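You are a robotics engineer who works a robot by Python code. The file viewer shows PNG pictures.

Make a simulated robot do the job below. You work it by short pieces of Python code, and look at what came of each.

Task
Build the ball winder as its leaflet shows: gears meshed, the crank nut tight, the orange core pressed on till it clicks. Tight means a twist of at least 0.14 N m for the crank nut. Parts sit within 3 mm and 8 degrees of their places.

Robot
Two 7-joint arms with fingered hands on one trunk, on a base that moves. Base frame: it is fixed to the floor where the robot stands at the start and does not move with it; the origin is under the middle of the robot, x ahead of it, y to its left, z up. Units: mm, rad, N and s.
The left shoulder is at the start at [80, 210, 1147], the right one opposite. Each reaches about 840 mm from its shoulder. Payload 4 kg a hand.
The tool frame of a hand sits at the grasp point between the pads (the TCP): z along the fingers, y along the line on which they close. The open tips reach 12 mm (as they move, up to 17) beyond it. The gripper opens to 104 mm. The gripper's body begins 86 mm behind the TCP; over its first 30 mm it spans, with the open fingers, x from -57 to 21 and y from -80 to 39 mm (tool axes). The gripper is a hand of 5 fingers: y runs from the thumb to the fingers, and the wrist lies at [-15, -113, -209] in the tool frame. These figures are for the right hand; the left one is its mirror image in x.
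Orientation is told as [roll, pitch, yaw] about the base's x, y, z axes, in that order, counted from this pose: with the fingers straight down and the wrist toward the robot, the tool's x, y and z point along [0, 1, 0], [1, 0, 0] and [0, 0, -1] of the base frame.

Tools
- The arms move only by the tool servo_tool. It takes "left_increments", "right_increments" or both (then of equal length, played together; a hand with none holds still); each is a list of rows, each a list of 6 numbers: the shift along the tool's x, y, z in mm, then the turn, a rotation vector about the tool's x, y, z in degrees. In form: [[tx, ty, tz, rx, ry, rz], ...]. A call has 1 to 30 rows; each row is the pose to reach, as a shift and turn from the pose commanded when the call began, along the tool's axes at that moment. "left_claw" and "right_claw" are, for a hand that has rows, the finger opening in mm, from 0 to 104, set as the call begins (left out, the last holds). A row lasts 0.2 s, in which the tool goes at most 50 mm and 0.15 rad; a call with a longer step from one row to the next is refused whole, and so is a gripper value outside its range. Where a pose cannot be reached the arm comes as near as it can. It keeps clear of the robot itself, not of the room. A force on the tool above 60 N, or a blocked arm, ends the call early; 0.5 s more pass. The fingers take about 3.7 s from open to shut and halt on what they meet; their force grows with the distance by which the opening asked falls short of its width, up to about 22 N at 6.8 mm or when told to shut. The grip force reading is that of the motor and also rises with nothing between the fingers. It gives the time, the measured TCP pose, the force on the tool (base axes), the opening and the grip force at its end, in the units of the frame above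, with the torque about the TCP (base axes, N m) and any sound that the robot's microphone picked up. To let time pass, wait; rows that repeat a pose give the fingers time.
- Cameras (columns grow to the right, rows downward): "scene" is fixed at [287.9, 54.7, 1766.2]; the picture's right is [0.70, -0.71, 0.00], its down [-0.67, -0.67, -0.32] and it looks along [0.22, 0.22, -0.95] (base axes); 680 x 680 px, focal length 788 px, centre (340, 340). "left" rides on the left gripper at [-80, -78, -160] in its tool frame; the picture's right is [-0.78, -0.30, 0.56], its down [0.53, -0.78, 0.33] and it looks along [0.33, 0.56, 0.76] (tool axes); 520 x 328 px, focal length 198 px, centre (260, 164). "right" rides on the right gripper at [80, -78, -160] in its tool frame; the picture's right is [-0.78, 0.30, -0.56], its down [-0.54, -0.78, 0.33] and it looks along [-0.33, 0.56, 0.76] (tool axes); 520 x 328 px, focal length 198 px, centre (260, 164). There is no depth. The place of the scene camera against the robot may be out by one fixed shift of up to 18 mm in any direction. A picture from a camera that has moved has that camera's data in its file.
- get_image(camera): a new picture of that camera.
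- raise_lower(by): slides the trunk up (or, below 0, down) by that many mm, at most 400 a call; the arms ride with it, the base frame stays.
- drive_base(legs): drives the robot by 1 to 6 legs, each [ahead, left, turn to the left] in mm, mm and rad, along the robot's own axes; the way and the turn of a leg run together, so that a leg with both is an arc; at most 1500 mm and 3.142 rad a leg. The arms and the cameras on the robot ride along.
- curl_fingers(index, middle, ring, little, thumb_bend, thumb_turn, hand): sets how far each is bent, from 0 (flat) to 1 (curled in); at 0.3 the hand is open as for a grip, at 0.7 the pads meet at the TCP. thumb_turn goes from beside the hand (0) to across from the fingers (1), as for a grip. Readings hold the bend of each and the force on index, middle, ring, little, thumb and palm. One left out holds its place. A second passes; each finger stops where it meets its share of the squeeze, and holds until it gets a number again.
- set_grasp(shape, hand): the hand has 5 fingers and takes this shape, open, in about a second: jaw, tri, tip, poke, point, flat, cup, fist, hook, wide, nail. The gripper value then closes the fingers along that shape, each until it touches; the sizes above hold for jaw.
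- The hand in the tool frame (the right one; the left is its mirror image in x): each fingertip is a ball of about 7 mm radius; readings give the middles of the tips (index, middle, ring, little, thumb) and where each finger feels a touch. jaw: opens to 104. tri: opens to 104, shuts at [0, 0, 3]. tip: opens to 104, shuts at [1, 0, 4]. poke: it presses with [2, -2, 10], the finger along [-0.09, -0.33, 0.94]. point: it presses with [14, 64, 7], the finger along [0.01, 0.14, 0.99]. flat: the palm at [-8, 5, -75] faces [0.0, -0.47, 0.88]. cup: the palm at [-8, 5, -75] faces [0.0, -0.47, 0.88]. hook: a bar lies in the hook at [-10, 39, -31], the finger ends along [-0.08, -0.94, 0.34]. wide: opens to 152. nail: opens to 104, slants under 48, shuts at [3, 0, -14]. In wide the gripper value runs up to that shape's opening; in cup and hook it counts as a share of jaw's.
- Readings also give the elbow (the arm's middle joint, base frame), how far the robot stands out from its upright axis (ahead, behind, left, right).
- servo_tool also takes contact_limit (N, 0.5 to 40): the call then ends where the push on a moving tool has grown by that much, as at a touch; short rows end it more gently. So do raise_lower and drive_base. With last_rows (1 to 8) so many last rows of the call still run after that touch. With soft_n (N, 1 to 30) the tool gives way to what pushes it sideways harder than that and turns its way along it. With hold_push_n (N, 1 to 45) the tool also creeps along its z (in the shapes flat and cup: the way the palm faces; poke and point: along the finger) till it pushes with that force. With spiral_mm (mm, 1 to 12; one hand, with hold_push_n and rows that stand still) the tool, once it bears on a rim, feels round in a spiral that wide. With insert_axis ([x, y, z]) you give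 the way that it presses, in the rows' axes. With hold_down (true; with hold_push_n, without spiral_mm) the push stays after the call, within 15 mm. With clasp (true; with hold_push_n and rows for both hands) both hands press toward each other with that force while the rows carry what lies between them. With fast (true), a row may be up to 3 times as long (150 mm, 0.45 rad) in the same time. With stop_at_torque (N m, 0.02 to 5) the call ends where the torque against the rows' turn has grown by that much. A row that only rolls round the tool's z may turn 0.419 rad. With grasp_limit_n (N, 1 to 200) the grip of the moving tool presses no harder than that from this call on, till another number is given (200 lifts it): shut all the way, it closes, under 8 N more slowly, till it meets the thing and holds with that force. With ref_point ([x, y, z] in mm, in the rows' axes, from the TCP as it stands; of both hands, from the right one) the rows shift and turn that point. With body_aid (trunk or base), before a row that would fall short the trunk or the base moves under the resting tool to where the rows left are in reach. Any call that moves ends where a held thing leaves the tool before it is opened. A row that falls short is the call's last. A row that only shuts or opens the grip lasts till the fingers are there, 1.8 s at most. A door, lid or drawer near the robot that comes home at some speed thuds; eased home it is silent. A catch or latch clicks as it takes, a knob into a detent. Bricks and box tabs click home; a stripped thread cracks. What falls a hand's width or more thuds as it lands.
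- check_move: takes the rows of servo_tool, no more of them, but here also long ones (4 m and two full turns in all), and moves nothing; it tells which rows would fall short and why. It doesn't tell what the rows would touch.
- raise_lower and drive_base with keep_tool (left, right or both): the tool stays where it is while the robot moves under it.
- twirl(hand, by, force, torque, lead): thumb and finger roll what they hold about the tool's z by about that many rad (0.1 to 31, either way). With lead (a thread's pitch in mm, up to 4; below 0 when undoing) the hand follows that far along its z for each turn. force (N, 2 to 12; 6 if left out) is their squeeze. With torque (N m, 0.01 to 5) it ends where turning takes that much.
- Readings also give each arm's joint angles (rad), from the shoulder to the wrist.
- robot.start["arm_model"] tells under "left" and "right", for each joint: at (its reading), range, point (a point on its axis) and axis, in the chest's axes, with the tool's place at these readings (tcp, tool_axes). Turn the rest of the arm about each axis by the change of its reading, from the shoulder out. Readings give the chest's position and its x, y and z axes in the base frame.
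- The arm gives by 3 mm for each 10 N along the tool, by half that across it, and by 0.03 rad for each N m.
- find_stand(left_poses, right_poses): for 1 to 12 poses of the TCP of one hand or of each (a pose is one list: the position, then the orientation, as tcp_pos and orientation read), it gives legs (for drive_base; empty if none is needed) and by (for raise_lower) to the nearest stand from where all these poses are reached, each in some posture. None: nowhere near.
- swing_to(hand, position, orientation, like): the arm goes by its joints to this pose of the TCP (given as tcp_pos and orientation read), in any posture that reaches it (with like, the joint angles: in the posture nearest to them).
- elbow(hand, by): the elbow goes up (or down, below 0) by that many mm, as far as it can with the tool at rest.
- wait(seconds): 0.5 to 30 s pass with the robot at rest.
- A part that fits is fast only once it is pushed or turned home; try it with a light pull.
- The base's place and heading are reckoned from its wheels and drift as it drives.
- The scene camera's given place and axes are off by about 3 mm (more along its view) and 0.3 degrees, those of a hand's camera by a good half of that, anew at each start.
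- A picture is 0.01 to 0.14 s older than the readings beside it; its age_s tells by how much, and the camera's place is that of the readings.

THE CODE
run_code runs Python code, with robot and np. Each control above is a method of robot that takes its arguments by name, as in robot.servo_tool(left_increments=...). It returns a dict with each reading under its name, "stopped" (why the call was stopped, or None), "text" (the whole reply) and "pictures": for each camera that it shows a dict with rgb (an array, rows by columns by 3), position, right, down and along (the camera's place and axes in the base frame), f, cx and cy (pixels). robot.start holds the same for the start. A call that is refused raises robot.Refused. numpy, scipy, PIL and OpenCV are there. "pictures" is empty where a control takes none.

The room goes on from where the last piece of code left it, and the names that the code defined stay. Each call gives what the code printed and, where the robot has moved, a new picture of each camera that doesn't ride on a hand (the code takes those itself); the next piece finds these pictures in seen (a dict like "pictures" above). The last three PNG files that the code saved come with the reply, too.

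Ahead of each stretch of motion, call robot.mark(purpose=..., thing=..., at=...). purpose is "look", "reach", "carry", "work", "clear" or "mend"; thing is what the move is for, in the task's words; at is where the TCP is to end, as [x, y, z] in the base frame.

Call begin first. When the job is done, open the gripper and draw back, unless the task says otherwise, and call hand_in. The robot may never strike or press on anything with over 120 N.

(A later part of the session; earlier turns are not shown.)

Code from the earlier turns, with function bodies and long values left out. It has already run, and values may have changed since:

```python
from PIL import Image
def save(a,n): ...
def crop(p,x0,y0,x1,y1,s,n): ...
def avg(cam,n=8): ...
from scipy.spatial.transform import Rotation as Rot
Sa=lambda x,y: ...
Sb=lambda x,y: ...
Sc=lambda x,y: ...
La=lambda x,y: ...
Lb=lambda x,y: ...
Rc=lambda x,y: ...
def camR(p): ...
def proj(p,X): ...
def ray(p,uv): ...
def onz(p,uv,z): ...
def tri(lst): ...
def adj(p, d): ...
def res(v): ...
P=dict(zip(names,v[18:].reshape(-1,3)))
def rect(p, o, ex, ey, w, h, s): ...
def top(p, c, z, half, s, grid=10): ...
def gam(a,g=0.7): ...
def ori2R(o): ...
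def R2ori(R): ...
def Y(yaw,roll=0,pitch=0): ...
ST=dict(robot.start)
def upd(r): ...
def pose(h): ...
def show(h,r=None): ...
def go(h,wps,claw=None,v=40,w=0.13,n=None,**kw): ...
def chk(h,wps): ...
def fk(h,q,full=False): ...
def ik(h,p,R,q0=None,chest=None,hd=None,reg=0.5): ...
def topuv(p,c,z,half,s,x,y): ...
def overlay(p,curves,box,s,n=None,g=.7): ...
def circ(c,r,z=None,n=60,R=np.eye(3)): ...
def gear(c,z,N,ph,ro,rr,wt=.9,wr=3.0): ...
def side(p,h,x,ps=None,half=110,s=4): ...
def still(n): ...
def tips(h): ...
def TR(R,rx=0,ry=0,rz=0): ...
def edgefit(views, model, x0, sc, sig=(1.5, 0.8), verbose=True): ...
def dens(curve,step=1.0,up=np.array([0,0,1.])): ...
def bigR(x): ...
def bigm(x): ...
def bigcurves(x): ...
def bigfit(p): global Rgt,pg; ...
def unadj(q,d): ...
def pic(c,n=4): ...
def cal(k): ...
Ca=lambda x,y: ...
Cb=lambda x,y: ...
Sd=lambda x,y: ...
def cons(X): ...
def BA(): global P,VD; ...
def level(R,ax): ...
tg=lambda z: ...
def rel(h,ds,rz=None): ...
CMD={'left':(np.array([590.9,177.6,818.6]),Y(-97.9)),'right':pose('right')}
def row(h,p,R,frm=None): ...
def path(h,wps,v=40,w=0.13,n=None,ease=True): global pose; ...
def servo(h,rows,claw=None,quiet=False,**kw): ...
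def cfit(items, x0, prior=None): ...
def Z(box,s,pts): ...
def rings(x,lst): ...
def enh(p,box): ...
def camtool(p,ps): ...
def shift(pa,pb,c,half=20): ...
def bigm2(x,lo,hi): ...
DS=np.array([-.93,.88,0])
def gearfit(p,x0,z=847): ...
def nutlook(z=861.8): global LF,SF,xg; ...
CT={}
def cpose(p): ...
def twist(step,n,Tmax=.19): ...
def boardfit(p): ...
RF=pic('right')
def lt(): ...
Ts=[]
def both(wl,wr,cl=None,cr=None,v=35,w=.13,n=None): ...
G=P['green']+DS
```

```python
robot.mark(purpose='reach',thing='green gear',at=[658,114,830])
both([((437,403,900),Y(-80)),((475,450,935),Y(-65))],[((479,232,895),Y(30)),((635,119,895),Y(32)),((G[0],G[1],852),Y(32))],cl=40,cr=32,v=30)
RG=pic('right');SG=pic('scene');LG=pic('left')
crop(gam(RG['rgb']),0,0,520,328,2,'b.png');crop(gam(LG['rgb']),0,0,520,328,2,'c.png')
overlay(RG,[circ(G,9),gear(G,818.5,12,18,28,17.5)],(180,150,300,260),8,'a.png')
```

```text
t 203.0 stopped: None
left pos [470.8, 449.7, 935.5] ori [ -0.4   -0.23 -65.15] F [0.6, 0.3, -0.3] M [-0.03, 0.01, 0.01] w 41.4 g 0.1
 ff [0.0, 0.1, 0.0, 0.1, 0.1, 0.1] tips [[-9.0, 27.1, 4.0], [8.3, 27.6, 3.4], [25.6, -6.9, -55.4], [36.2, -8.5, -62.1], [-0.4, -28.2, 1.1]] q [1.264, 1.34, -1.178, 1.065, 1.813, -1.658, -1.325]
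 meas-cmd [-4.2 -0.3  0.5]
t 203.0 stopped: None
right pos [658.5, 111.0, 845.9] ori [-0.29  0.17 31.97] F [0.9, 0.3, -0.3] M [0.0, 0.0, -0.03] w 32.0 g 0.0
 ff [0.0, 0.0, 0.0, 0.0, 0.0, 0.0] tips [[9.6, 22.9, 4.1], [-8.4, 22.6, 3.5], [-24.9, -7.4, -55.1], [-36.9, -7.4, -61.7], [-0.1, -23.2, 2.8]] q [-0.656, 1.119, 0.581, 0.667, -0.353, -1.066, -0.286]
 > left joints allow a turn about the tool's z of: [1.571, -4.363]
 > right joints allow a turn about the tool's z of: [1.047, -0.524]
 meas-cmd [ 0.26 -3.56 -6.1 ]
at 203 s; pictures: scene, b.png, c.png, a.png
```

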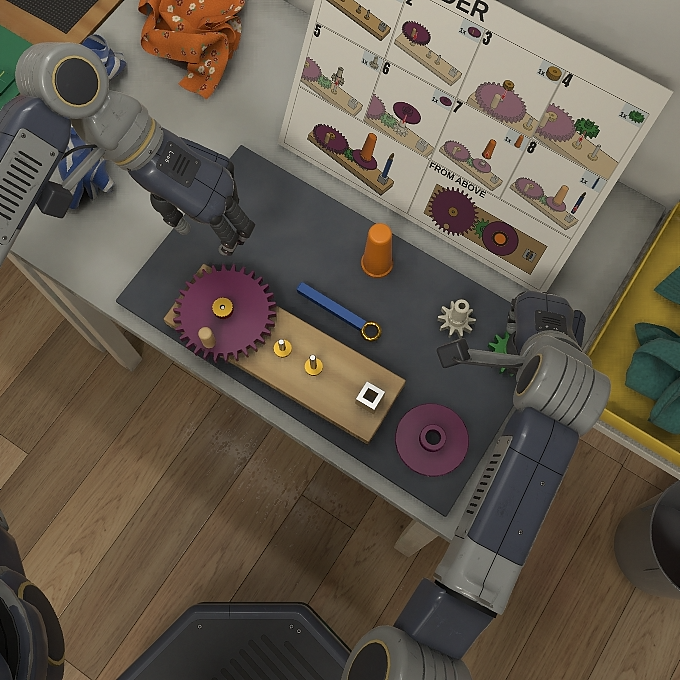

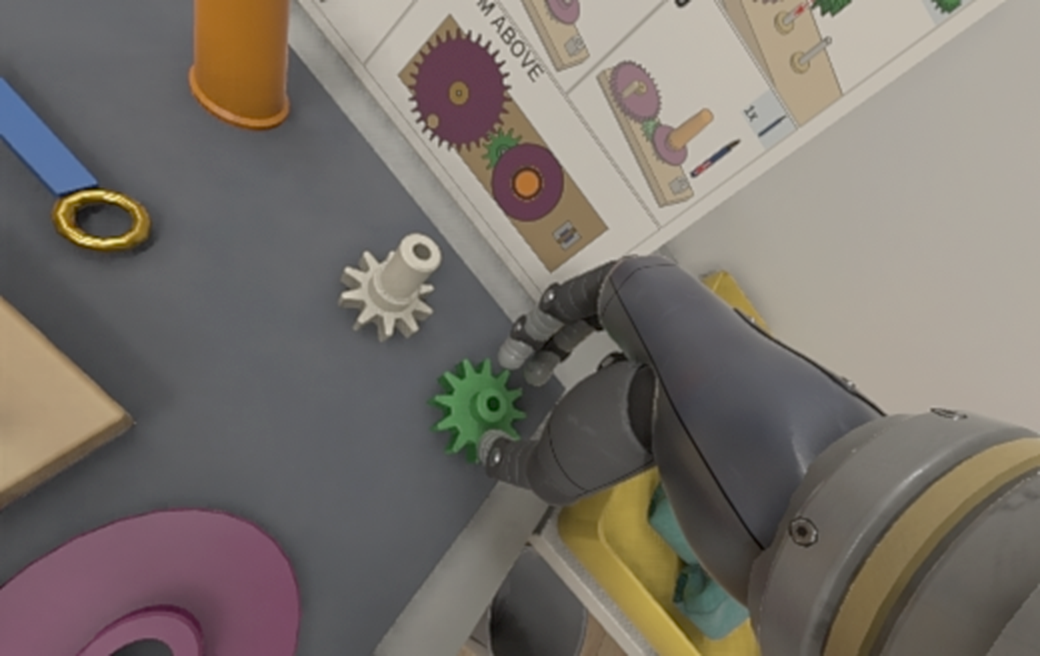

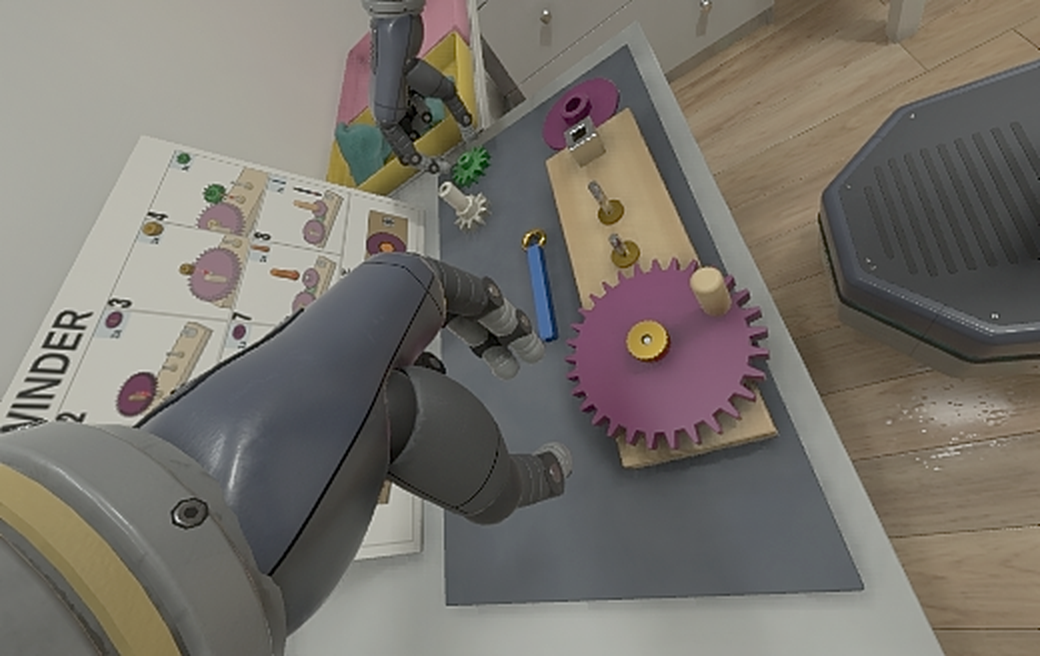

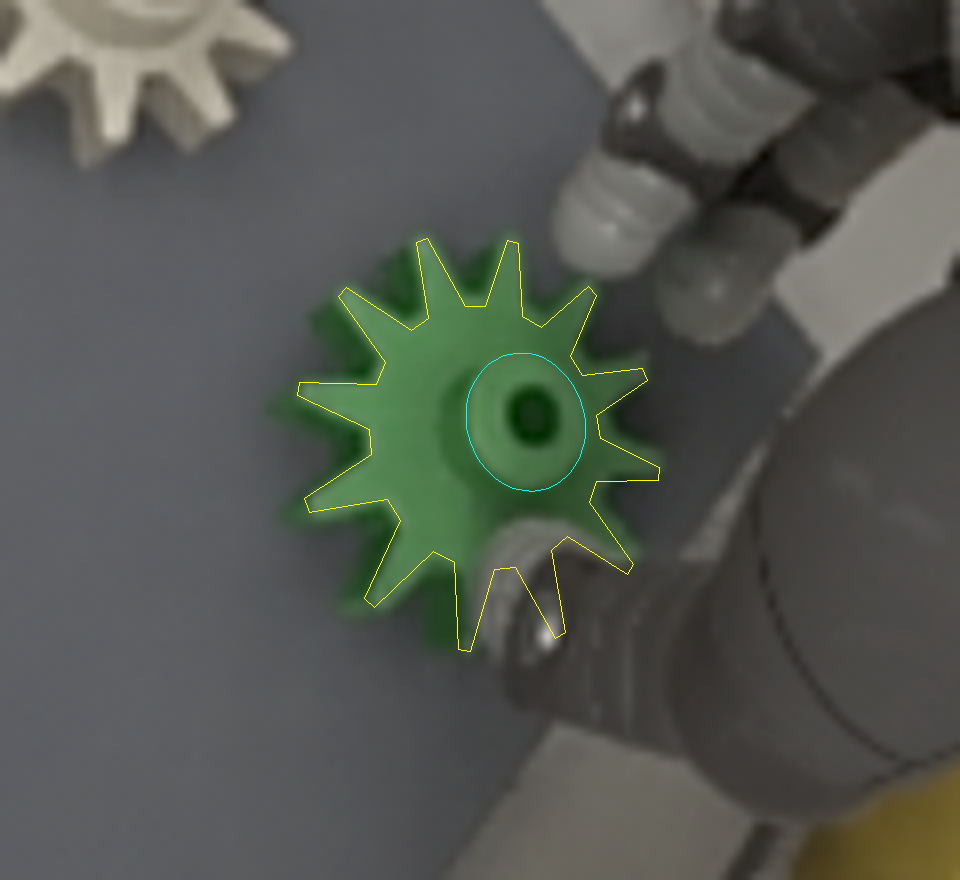

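```python
CT['right']=(np.array([79.6,-77.7,-160.3]),CT['right'][1]);CMD['left']=pose('left');CMD['right']=pose('right')
crop(gam(RF['rgb']),165,110,255,195,11,'a.png')
crop(gam(RG['rgb']),20,85,230,175,6,'b.png')
a=np.array(Image.fromarray(gam(LG['rgb'])[80:190,280:350]).resize((700,1100),Image.LANCZOS));b=np.array(Image.fromarray(gam(SG['rgb'])[290:400,205:330]).resize((1000,880),Image.LANCZOS))
cv=np.zeros((1100,1700,3),np.uint8);cv[:,:700]=a;cv[:880,700:]=b;save(cv,'c.png')
```

```text
at 203 s; pictures: a.png, b.png, c.png
```

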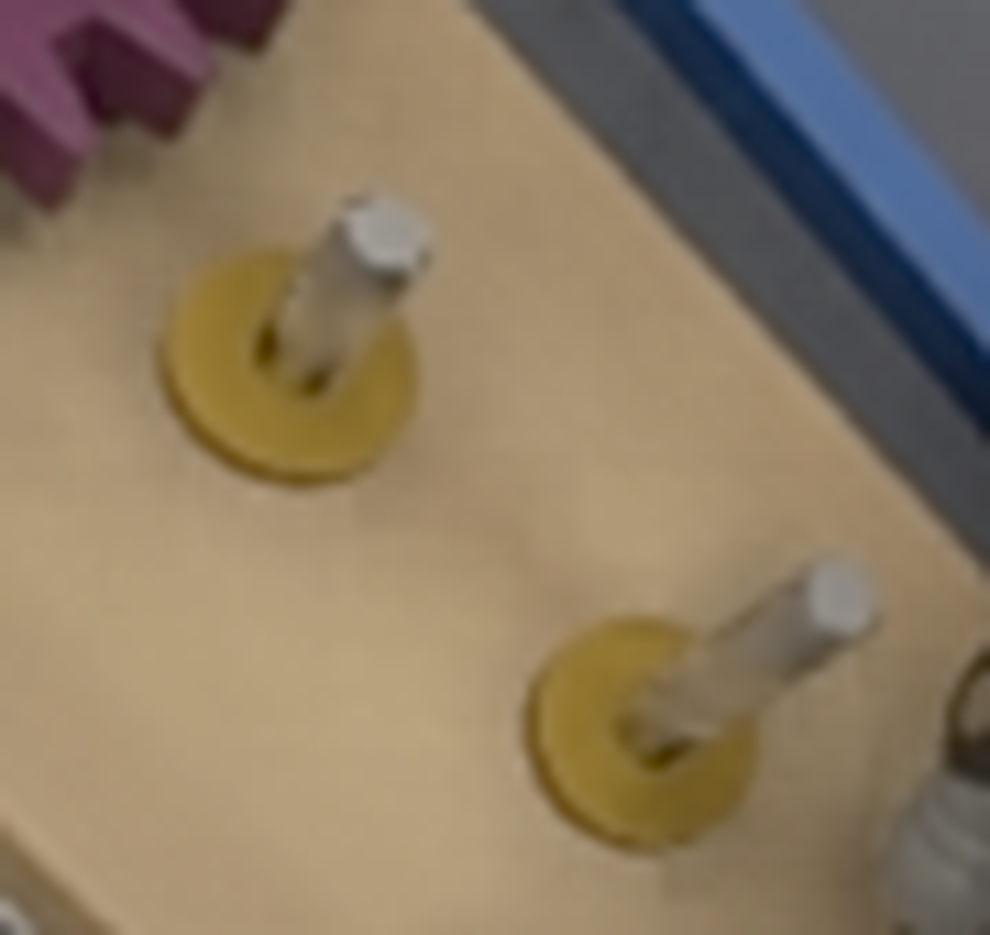

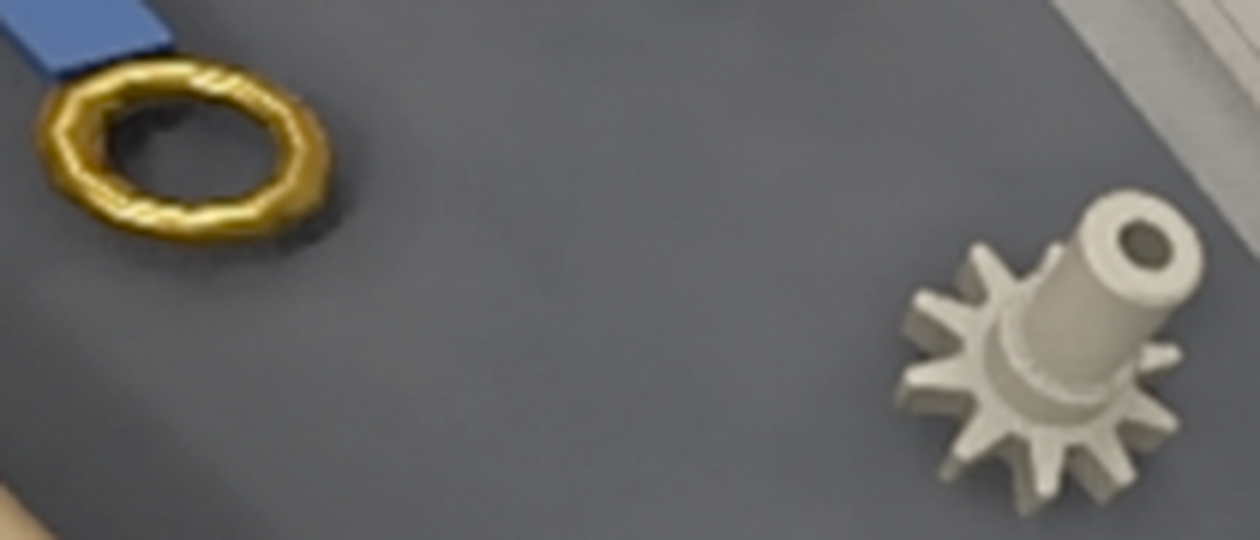

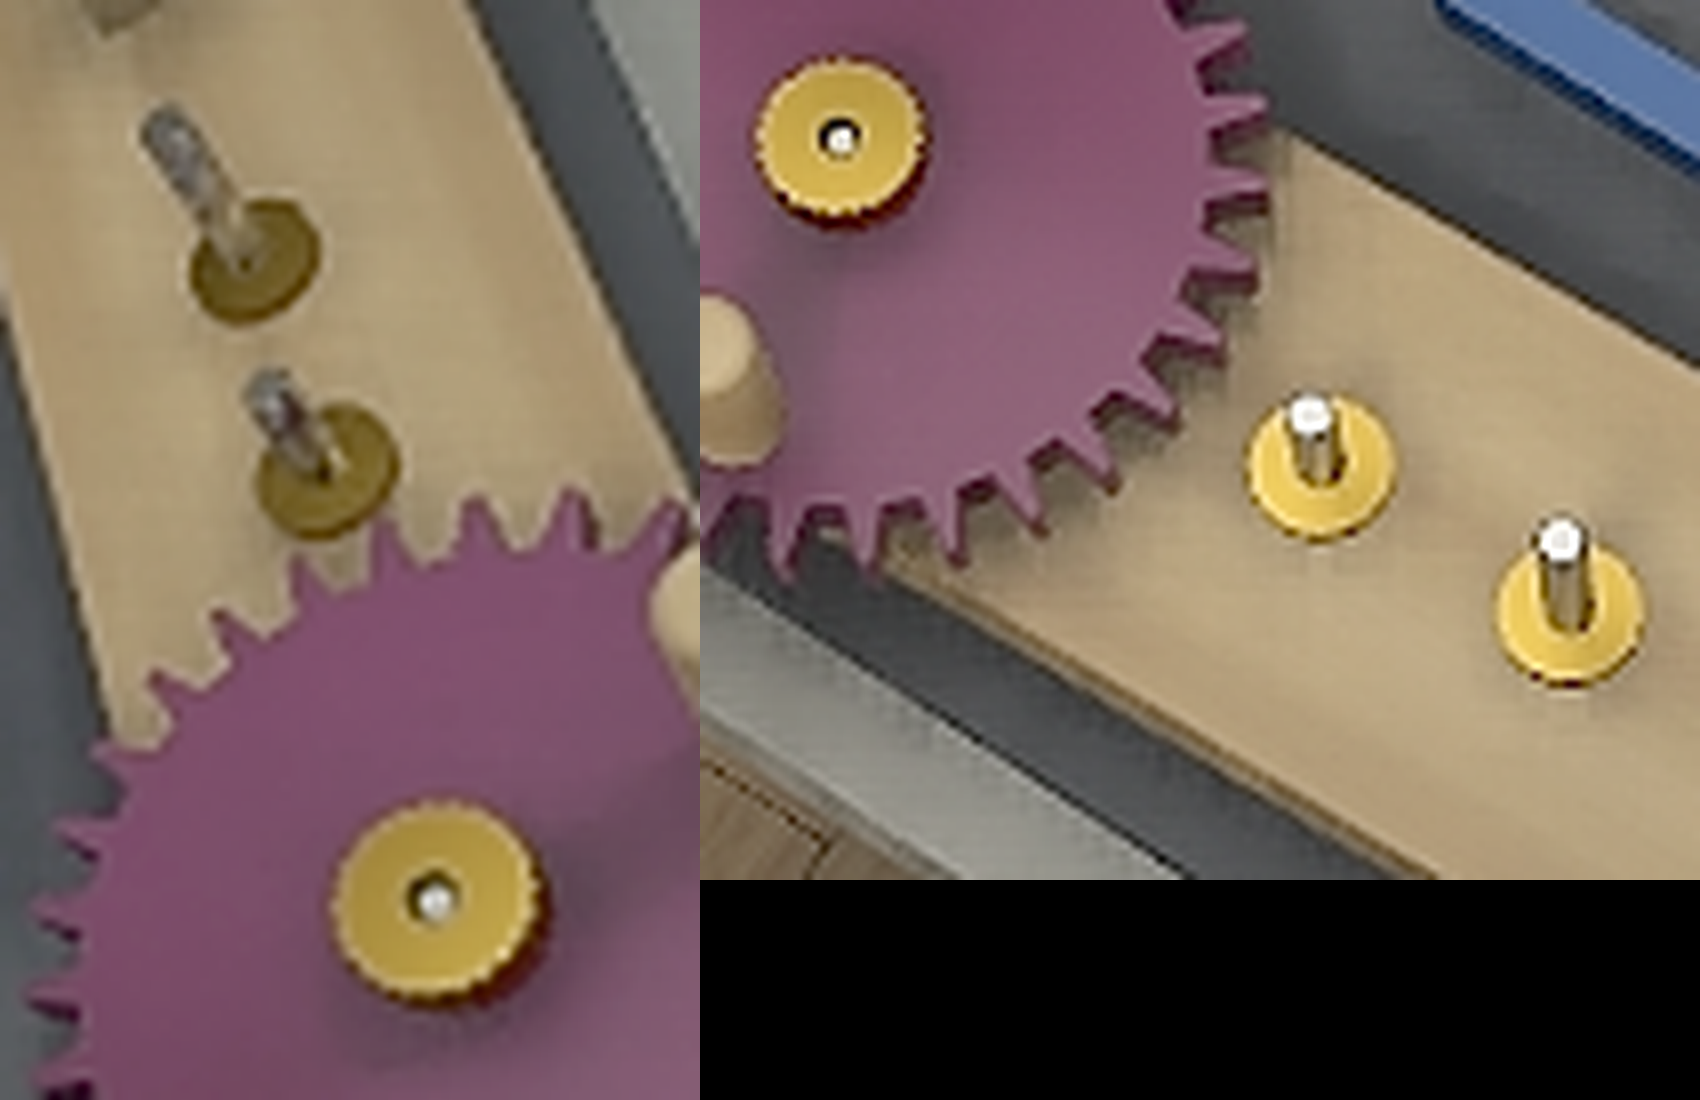

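```python
Sg=lambda x,y:(205+(x-700)/8,290+y/8);Lg=lambda x,y:(280+x/10,80+y/10);Rf=lambda x,y:(165+x/11,110+y/11)
for nm,z,s,l,rr in(('p1',859.2,Sg(840,139),Lg(436,900),None),('p2',859.3,Sg(1309,414),Lg(270,388),Rf(386,234)),('w2',834.7,Sg(1321,464),Lg(327,469),Rf(293,361)),('p3',870.8,Sg(1560,539),Lg(163,123),Rf(840,598)),('w3',834.7,Sg(1569,610),Lg(255,259),Rf(647,730))):
    print(nm,onz(SG,s,z),onz(LG,l,z),rr and onz(RF,rr,z))
xg=edgefit([SG],lambda y:bigm2(np.r_[y[:2],847,y[2],0,0],-180,180),[437,397,-155],[1,1,1],sig=(2,1.2,.8))
xl=edgefit([LG],lambda y:bigm2(np.r_[y[:2],847,y[2],0,0],-180,180),[437,397,-155],[1,1,1],sig=(2,1.2,.8))
def mk(curves):
    d=[dens(c,s) for c,s in curves];return np.vstack([a for a,b in d]),np.vstack([b for a,b in d])
GC=[gear((0,0),-10,12,0,28,17.8),circ((0,0,0),4.3),circ((0,0,0),9)];GM=mk([(GC[0][:-3],1),(GC[1],.3)])
WC=[gear((0,0),-43.6,10,0,24,13.8),circ((0,0,0),4.3),circ((0,0,0),9)];WM=mk([(WC[0][:-3],1),(WC[1],.3),(WC[2],1)])
def mod(M,x): R=bigR(x);return M[0]@R.T+x[:3],M[1]@R.T
def crv(C,x): R=bigR(x);return [k@R.T+x[:3] for k in C]
def intool(p,X): ps=cpose(p);return ps[1].T@(np.asarray(X)-ps[0])
y=edgefit([RG],lambda y:mod(GM,np.r_[y[:2],828.5,y[2],0,0]),[G[0],G[1],18],[1,1,2])
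t=intool(RG,[y[0],y[1],828.5]);print(t)
d=t-np.array([.5,-1.3,1.9])
servo('right',[[d[0]*.6,d[1]*.6,4,0,0,0],[d[0],d[1],10,0,0,0],[d[0],d[1],d[2]-1.5,0,0,0],[*d,0,0,0]],claw=27)
servo('right',still(2),claw=0,grasp_limit_n=12)
RG2=pic('right');overlay(RG2,[],(200,150,320,260),8,'a.png')
```

```text
p1 [436.95 398.1  859.2 ] [437.87 396.79 859.2 ] None
p2 [457.02 315.37 859.3 ] [456.96 314.97 859.3 ] [457.69 315.47 859.3 ]
w2 [457.13 315.3  834.7 ] [457.31 314.87 834.7 ] [457.28 315.5  834.7 ]
p3 [467.74 271.77 870.8 ] [468.1  270.64 870.8 ] [468.74 271.32 870.8 ]
w3 [467.74 271.47 834.7 ] [467.77 271.36 834.7 ] [468.01 271.22 834.7 ]
fit [ 437.22  397.3  -155.12] -0.78
fit [ 438.26  396.72 -155.12] -0.706
fit [659.1  114.74  19.74] -0.734
[ 1.38  1.17 18.76]
t 204.2 stopped: None
right pos [658.6, 114.9, 831.1] ori [-0.23 -0.11 32.03] F [-1.2, 0.4, 4.0] M [0.06, -0.04, 0.04] w 25.5 g 0.1
 ff [2.7, 0.5, 0.0, 0.0, 0.7, 0.1] tips [[7.5, 18.9, 4.6], [-8.5, 21.0, 3.3], [-24.9, -7.4, -55.1], [-35.6, -8.2, -60.7], [-0.3, -21.6, 2.5]] q [-0.646, 1.112, 0.578, 0.618, -0.349, -1.012, -0.279]
 > right_touch: [[8.1, 21.0, 12.0], [-12.9, 19.0, 11.6], -, -, [-6.1, -23.9, 13.0]]
 > right joints allow a turn about the tool's z of: [0.873, -0.524]
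 meas-cmd [-1.53  1.95  2.08]
t 205.9 stopped: None
right pos [658.8, 114.6, 831.2] ori [-0.17 -0.11 31.86] F [0.0, -0.6, 3.7] M [0.06, -0.04, 0.01] w 13.2 g 12.4
 ff [10.4, 1.8, 0.1, 0.0, 9.3, 0.0] tips [[9.3, 12.8, 3.6], [-8.7, 10.6, 1.7], [-24.7, -7.4, -61.5], [-35.1, -7.5, -67.2], [-0.8, -12.3, 2.3]] q [-0.644, 1.112, 0.579, 0.618, -0.349, -1.012, -0.278]
 > left_mean force: [-0.04, -0.04, 0.1]
 > right_mean force: [0.03, 0.4, 4.07]
 > right_touch: [[6.8, 10.3, 7.1], [-5.0, 7.9, 1.5], -, -, [0.1, -8.2, 2.5]]
 > right joints allow a turn about the tool's z of: [0.873, -0.524]
 meas-cmd [-1.33  1.65  2.18]
at 206 s; pictures: scene, a.png
```

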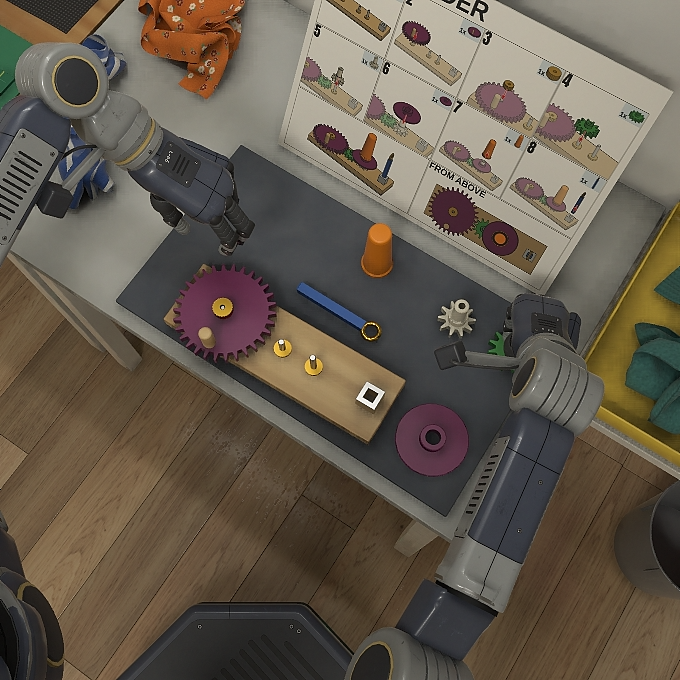

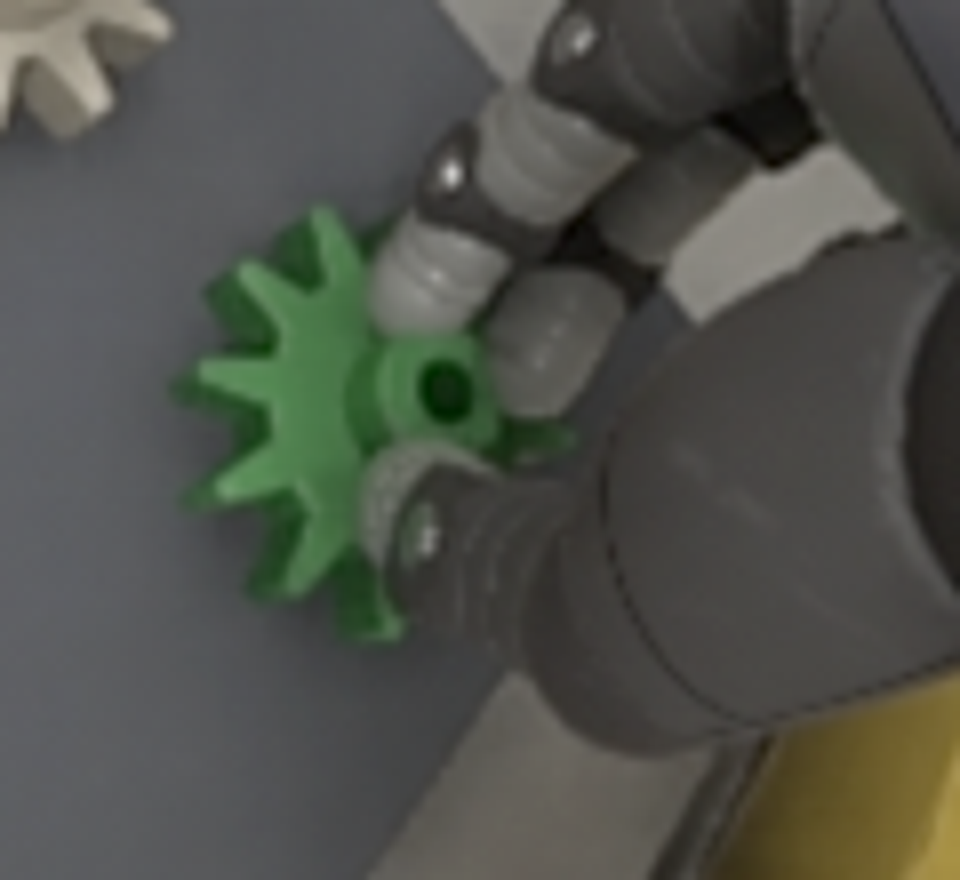

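```python
robot.mark(purpose='carry',thing='green gear',at=[457,315,857])
servo('right',[[0,0,-3,0,0,0],[0,0,-7,0,0,0],[0,0,-11,0,0,0]])
RG3=pic('right')
def vis(M,ph,yaw,lo,hi):
    a=(np.degrees(np.arctan2(M[0][:,1],M[0][:,0]))+ph-yaw)%360;r=np.linalg.norm(M[0][:,:2],axis=1)
    m=((a>lo)&(a<hi))|(r<5);return M[0][m],M[1][m]
GV=vis(GM,20,32,38,175)
p0,R=cpose(RG2);x2=edgefit([RG2],lambda y:mod(GV,np.r_[y[:4],0,0]),[p0[0],p0[1],p0[2]-2.5,20],[1,1,1,2]);print(intool(RG2,x2[:3]))
p0,R=cpose(RG3);x=edgefit([RG3],lambda y:mod(GV,y),[p0[0],p0[1],p0[2]-2.5,20,0,0],[1,1,1,2,2,2]);print(intool(RG3,x[:3]))
bx=(210,165,290,240)
save(np.hstack([overlay(RG2,crv(GC,np.r_[x2,0,0]),bx,9),overlay(RG3,crv(GC,x),bx,9)]),'a.png')
```

```text
t 207.0 stopped: None
right pos [659.8, 114.5, 839.5] ori [-0.23  0.29 32.09] F [0.4, -0.1, -0.4] M [-0.02, 0.02, 0.01] w 12.4 g 11.9
 ff [8.7, 2.5, 0.0, 0.0, 10.9, 0.0] tips [[8.0, 13.1, 3.8], [-8.7, 10.6, 1.7], [-24.2, -5.4, -64.4], [-36.7, -6.8, -70.4], [-1.6, -11.7, 1.9]] q [-0.646, 1.124, 0.574, 0.63, -0.353, -1.04, -0.278]
 > right_touch: [[7.6, 9.4, 4.1], [-5.5, 8.5, 3.5], -, -, [1.5, -7.9, 2.8]]
 > right joints allow a turn about the tool's z of: [0.873, -0.524]
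 meas-cmd [-0.33  1.48 -0.52]
fit [659.15 118.09 833.28  21.06] -0.852
[ 2.44 -0.21 -1.38]
fit [659.41 119.09 840.44  19.86  -0.06   3.65] -0.864
[ 2.87  0.13 -1.56]
at 207 s; pictures: scene, a.png
```

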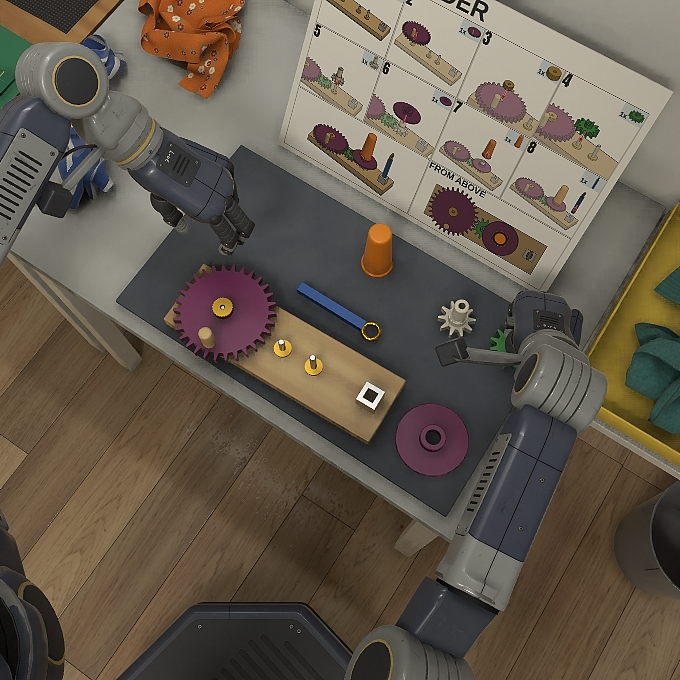

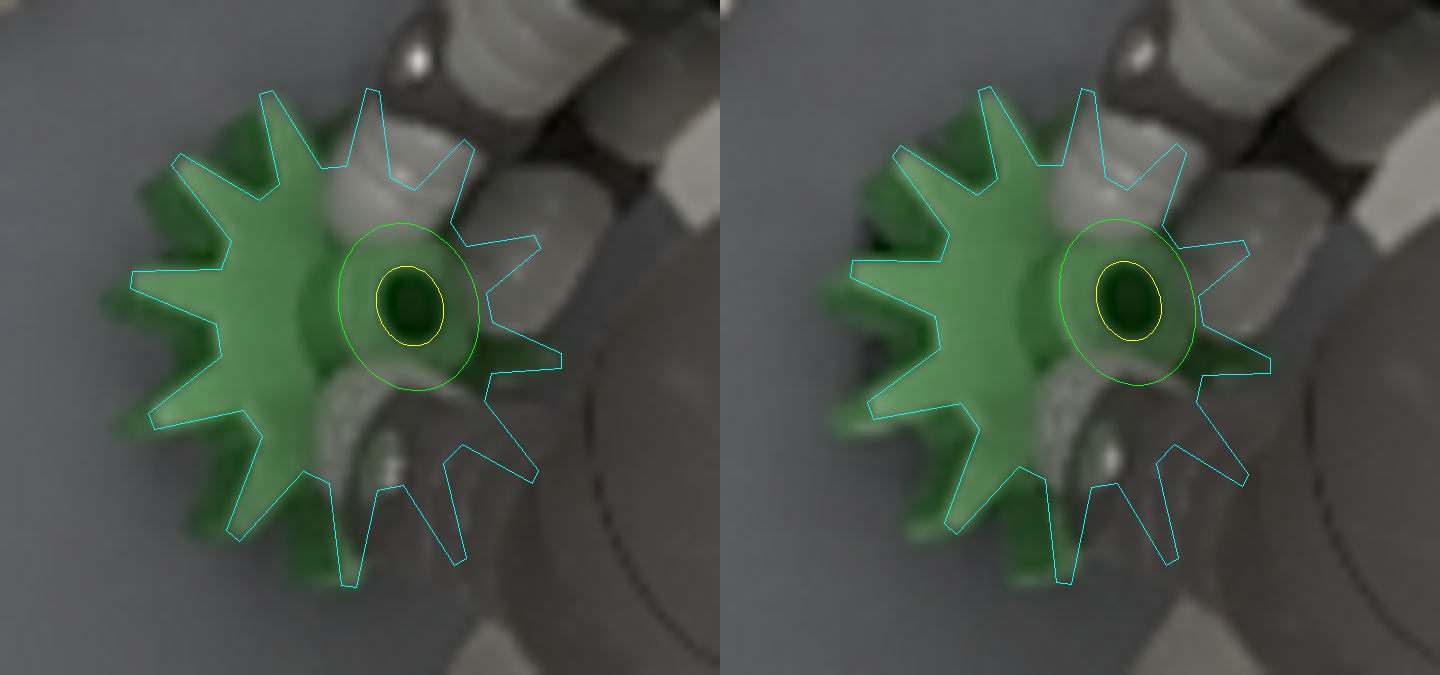

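```python
PIN1=np.array([437.2,397.3]);PIN2=np.array([457.1,315.3]);PIN3=np.array([467.75,271.5])
Rg=Y(27);pgn=np.array([.7,1.6,2.5]);tg=lambda z:np.r_[PIN2,z]-Rg@pgn
go('right',[((650,120,895),Y(32)),((560,205,912),Y(30)),(tg(903)+[3,-3,0],Rg),(tg(885),Rg)],v=30)
RH=pic('right');LH=pic('left');SH=pic('scene')
p0,R=cpose(RH);x=np.r_[p0+R@pgn,15.5,0,0]
overlay(RH,crv(GC,x)+[circ(PIN3,4,870.8)]+bigcurves(np.r_[PIN1,847,-155.1,0,0])[:1],(130,90,320,280),6,'a.png')
overlay(LH,crv(GC,x)+[circ(PIN2,4,859.3),circ(PIN3,4,870.8)]+bigcurves(np.r_[PIN1,847,-155.1,0,0])[:1],(255,70,345,150),12,'b.png')
```

```text
t 210.0 stopped: None
right pos [455.1, 316.4, 889.1] ori [ 0.17  0.23 27.22] F [-1.0, 0.1, 0.0] M [-0.02, 0.02, -0.02] w 11.2 g 11.7
 ff [8.1, 2.0, 0.0, 0.0, 9.8, 0.0] tips [[7.9, 13.9, 4.4], [-8.7, 10.6, 1.7], [-25.5, -4.4, -67.0], [-36.7, -6.8, -70.4], [-1.0, -11.8, 3.9]] q [-1.189, 1.114, 0.44, 0.792, -0.651, -1.243, 0.401]
 > right_touch: [[7.4, 9.4, 4.5], [-3.9, 7.0, 3.2], -, -, [2.3, -7.5, 3.2]]
 > right joints allow a turn about the tool's z of: [0.698, -1.396]
 meas-cmd [-0.89  2.45  1.6 ]
at 210 s; pictures: scene, a.png, b.png
```

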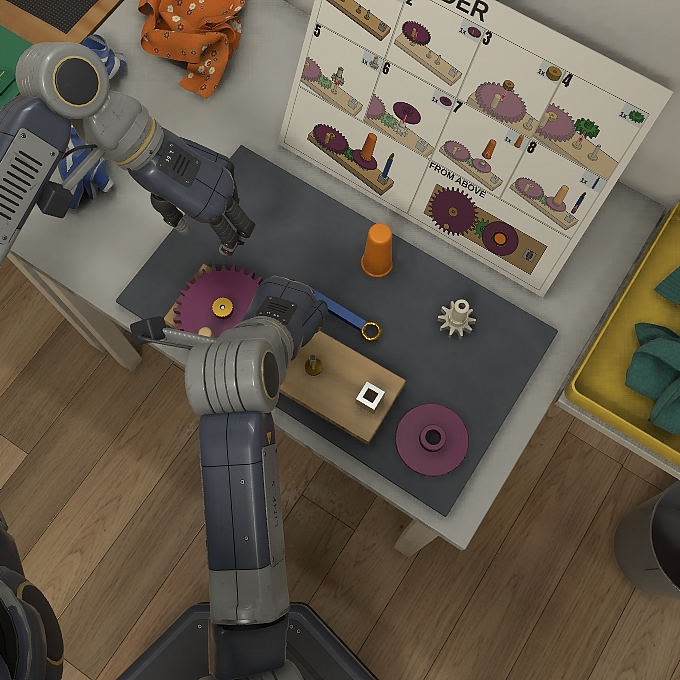

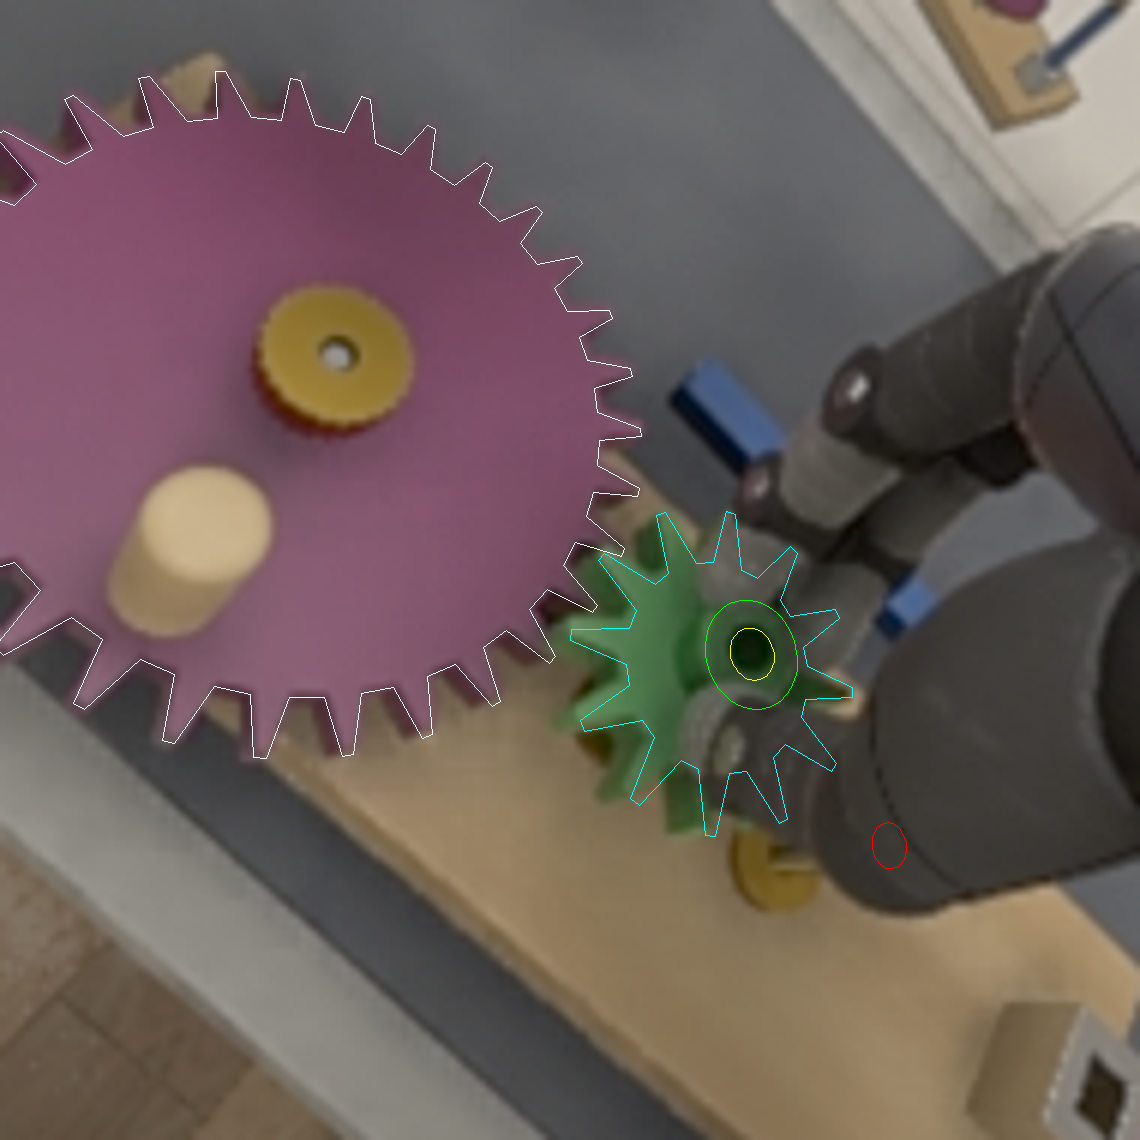

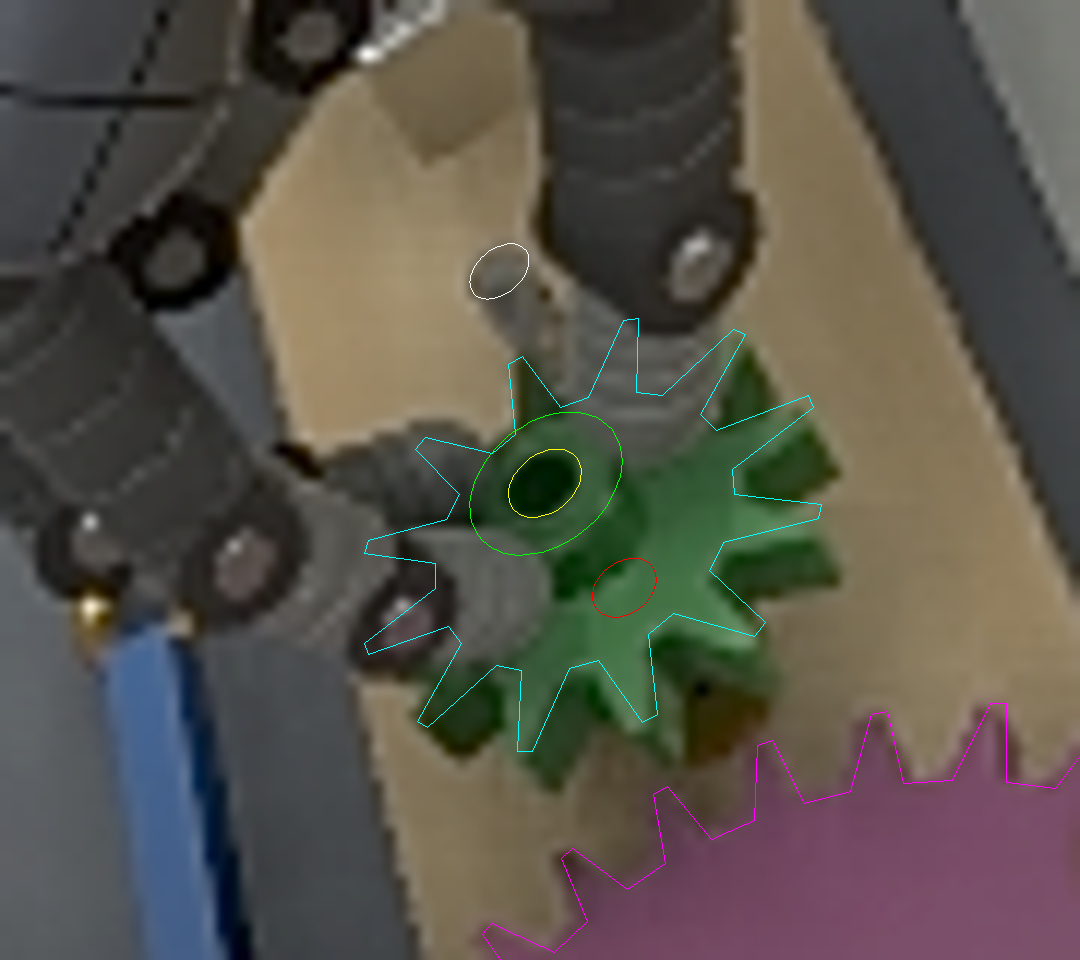

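```python
def reg(p,ph=-155.1,lo=-180,hi=180):
    y=edgefit([p],lambda y:bigm2(np.r_[y[:2],847,y[2],0,0],lo,hi),[*PIN1,ph],[1,1,1],sig=(2,1.2,.8))
    q=dict(p);q['position']=p['position']-np.r_[y[:2]-PIN1,0];return q
RHr=reg(RH);LHr=dict(LH);LHr['position']=LH['position']+[-.2,.45,0]
print(onz(RHr,(130+337/6,90+356/6),859.2))
print(tri([(RHr,(130+752/6,90+652/6)),(LHr,(255+543/12,70+482/12))]))
GV=vis(GM,15.5,27,38,175)
x=edgefit([RHr,LHr],lambda y:mod(GV,y),x,[1,1,1,2,2,2],sig=(1.5,.8,.8));print(intool(RH,x[:3]))
bot=x[:3]-20*bigR(x)[:,2];print('bottom',bot,bot[:2]-PIN2)
save(np.hstack([overlay(RHr,crv(GC+[GC[0]-[0,0,10]],x),(210,165,290,240),10),overlay(LHr,crv(GC+[GC[0]-[0,0,10]],x),(280,90,330,140),15)]),'a.png')
```

```text
fit [ 437.85  397.85 -155.12] -0.557
[437.08 397.83 859.2 ]
[456.15 317.82 885.52]
fit [455.93 318.64 885.7   12.55  -1.6   -0.24] -1.645
[0.92 1.8  3.37]
bottom [456.01 318.08 865.71] [-1.09  2.78]
at 210 s; pictures: a.png
```

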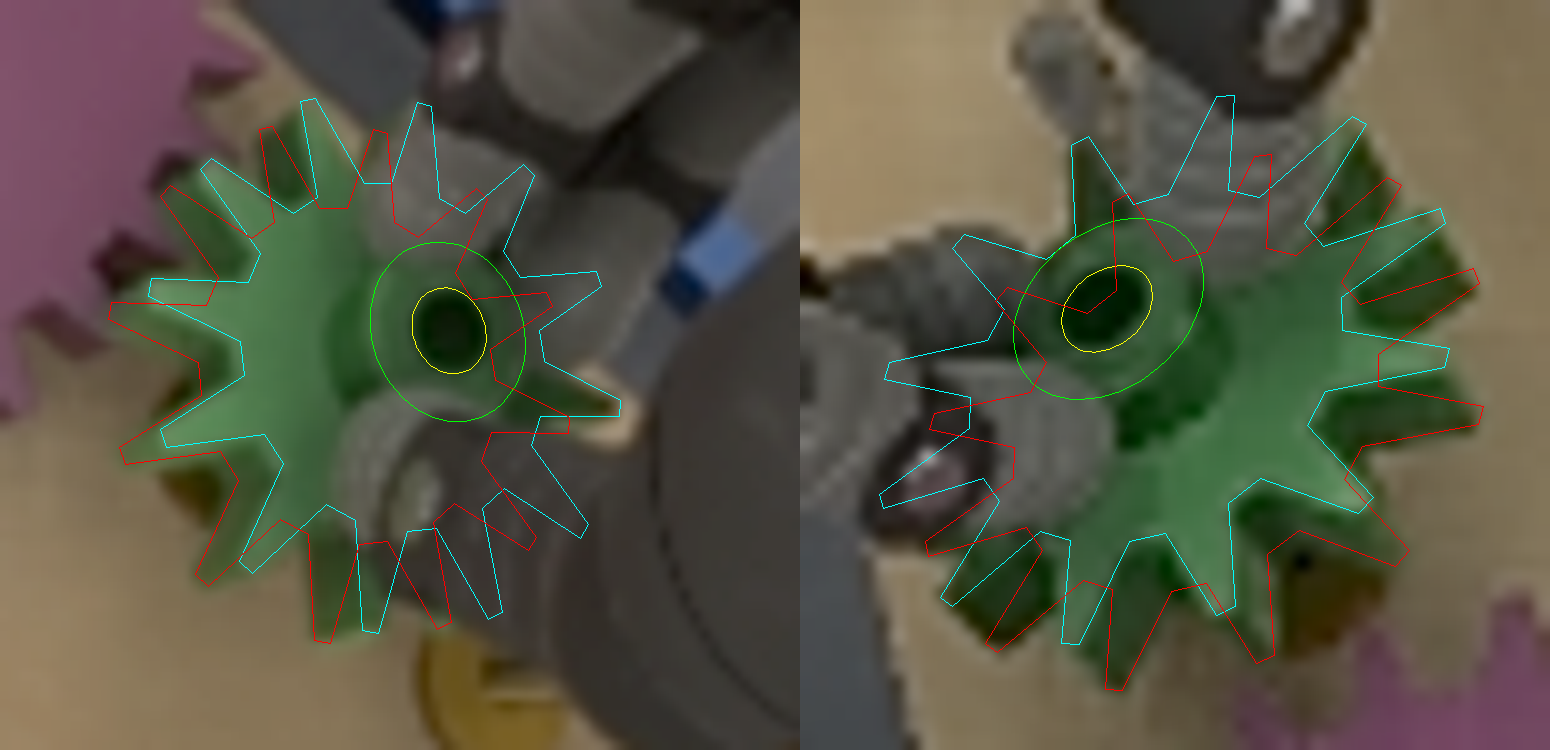

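```python
def about(h,pt,steps):
    # steps: list of (shift in base, rotvec deg in base) applied about base point pt
    p0,R=pose(h);rows=[]
    for d,rv in steps:
        Q=Rot.from_rotvec(np.radians(rv)).as_matrix();p=np.asarray(pt)+d+Q@(p0-pt)
        rows.append(list(map(float,np.r_[R.T@(p-p0),R.T@np.array(rv,float)])))
    return rows
servo('right',about('right',bot,[(np.array([1,-2.4,-4.5])*f,np.array([1,0,2.8])*f) for f in(.4,.8,1)]))
RH=pic('right');LH=pic('left');RHr=reg(RH);LHr=dict(LHr,rgb=LH['rgb'])
print(edgefit([LHr],lambda y:bigm2(np.r_[y[:2],847,y[2],0,0],-180,180),[*PIN1,-155],[1,1,1]))
x=edgefit([RHr,LHr],lambda y:mod(GV,y),x+[1,-2.7,-4.5,2.8,1,0],[1,1,1,2,2,2],sig=(1.5,.8,.8))
bot=x[:3]-20*bigR(x)[:,2];print('bottom',bot,bot[:2]-PIN2)
save(np.hstack([overlay(RHr,crv(GC+[GC[0]-[0,0,10]],x),(210,165,290,240),10),overlay(LHr,crv(GC+[GC[0]-[0,0,10]],x)+[circ(PIN3,4,870.8)],(280,88,330,138),15)]),'a.png')
```

```text
t 210.9 stopped: None
right pos [456.5, 312.4, 883.7] ori [ 1.2  -0.23 29.91] F [0.6, -0.3, -0.1] M [0.06, -0.02, -0.03] w 11.2 g 12.1
 ff [8.1, 2.0, 0.1, 0.0, 9.8, 0.0] tips [[7.9, 13.9, 4.4], [-8.7, 10.6, 1.7], [-25.5, -4.4, -67.0], [-36.7, -6.8, -70.4], [-1.0, -11.8, 3.9]] q [-1.185, 1.082, 0.454, 0.84, -0.6, -1.222, 0.33]
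 > right_touch: [[7.5, 9.7, 4.2], [-3.9, 6.8, 2.7], -, -, [1.7, -7.2, 3.0]]
 > right joints allow a turn about the tool's z of: [0.698, -1.396]
 meas-cmd [-0.6   1.31  0.73]
fit [ 438.03  397.87 -155.16] -0.562
fit [ 438.2   397.12 -155.12] -0.665
[ 438.2   397.12 -155.12]
fit [457.26 315.6  881.66  14.83  -0.81  -0.08] -1.663
bottom [457.29 315.32 861.66] [0.19 0.02]
at 211 s; pictures: scene, a.png
```

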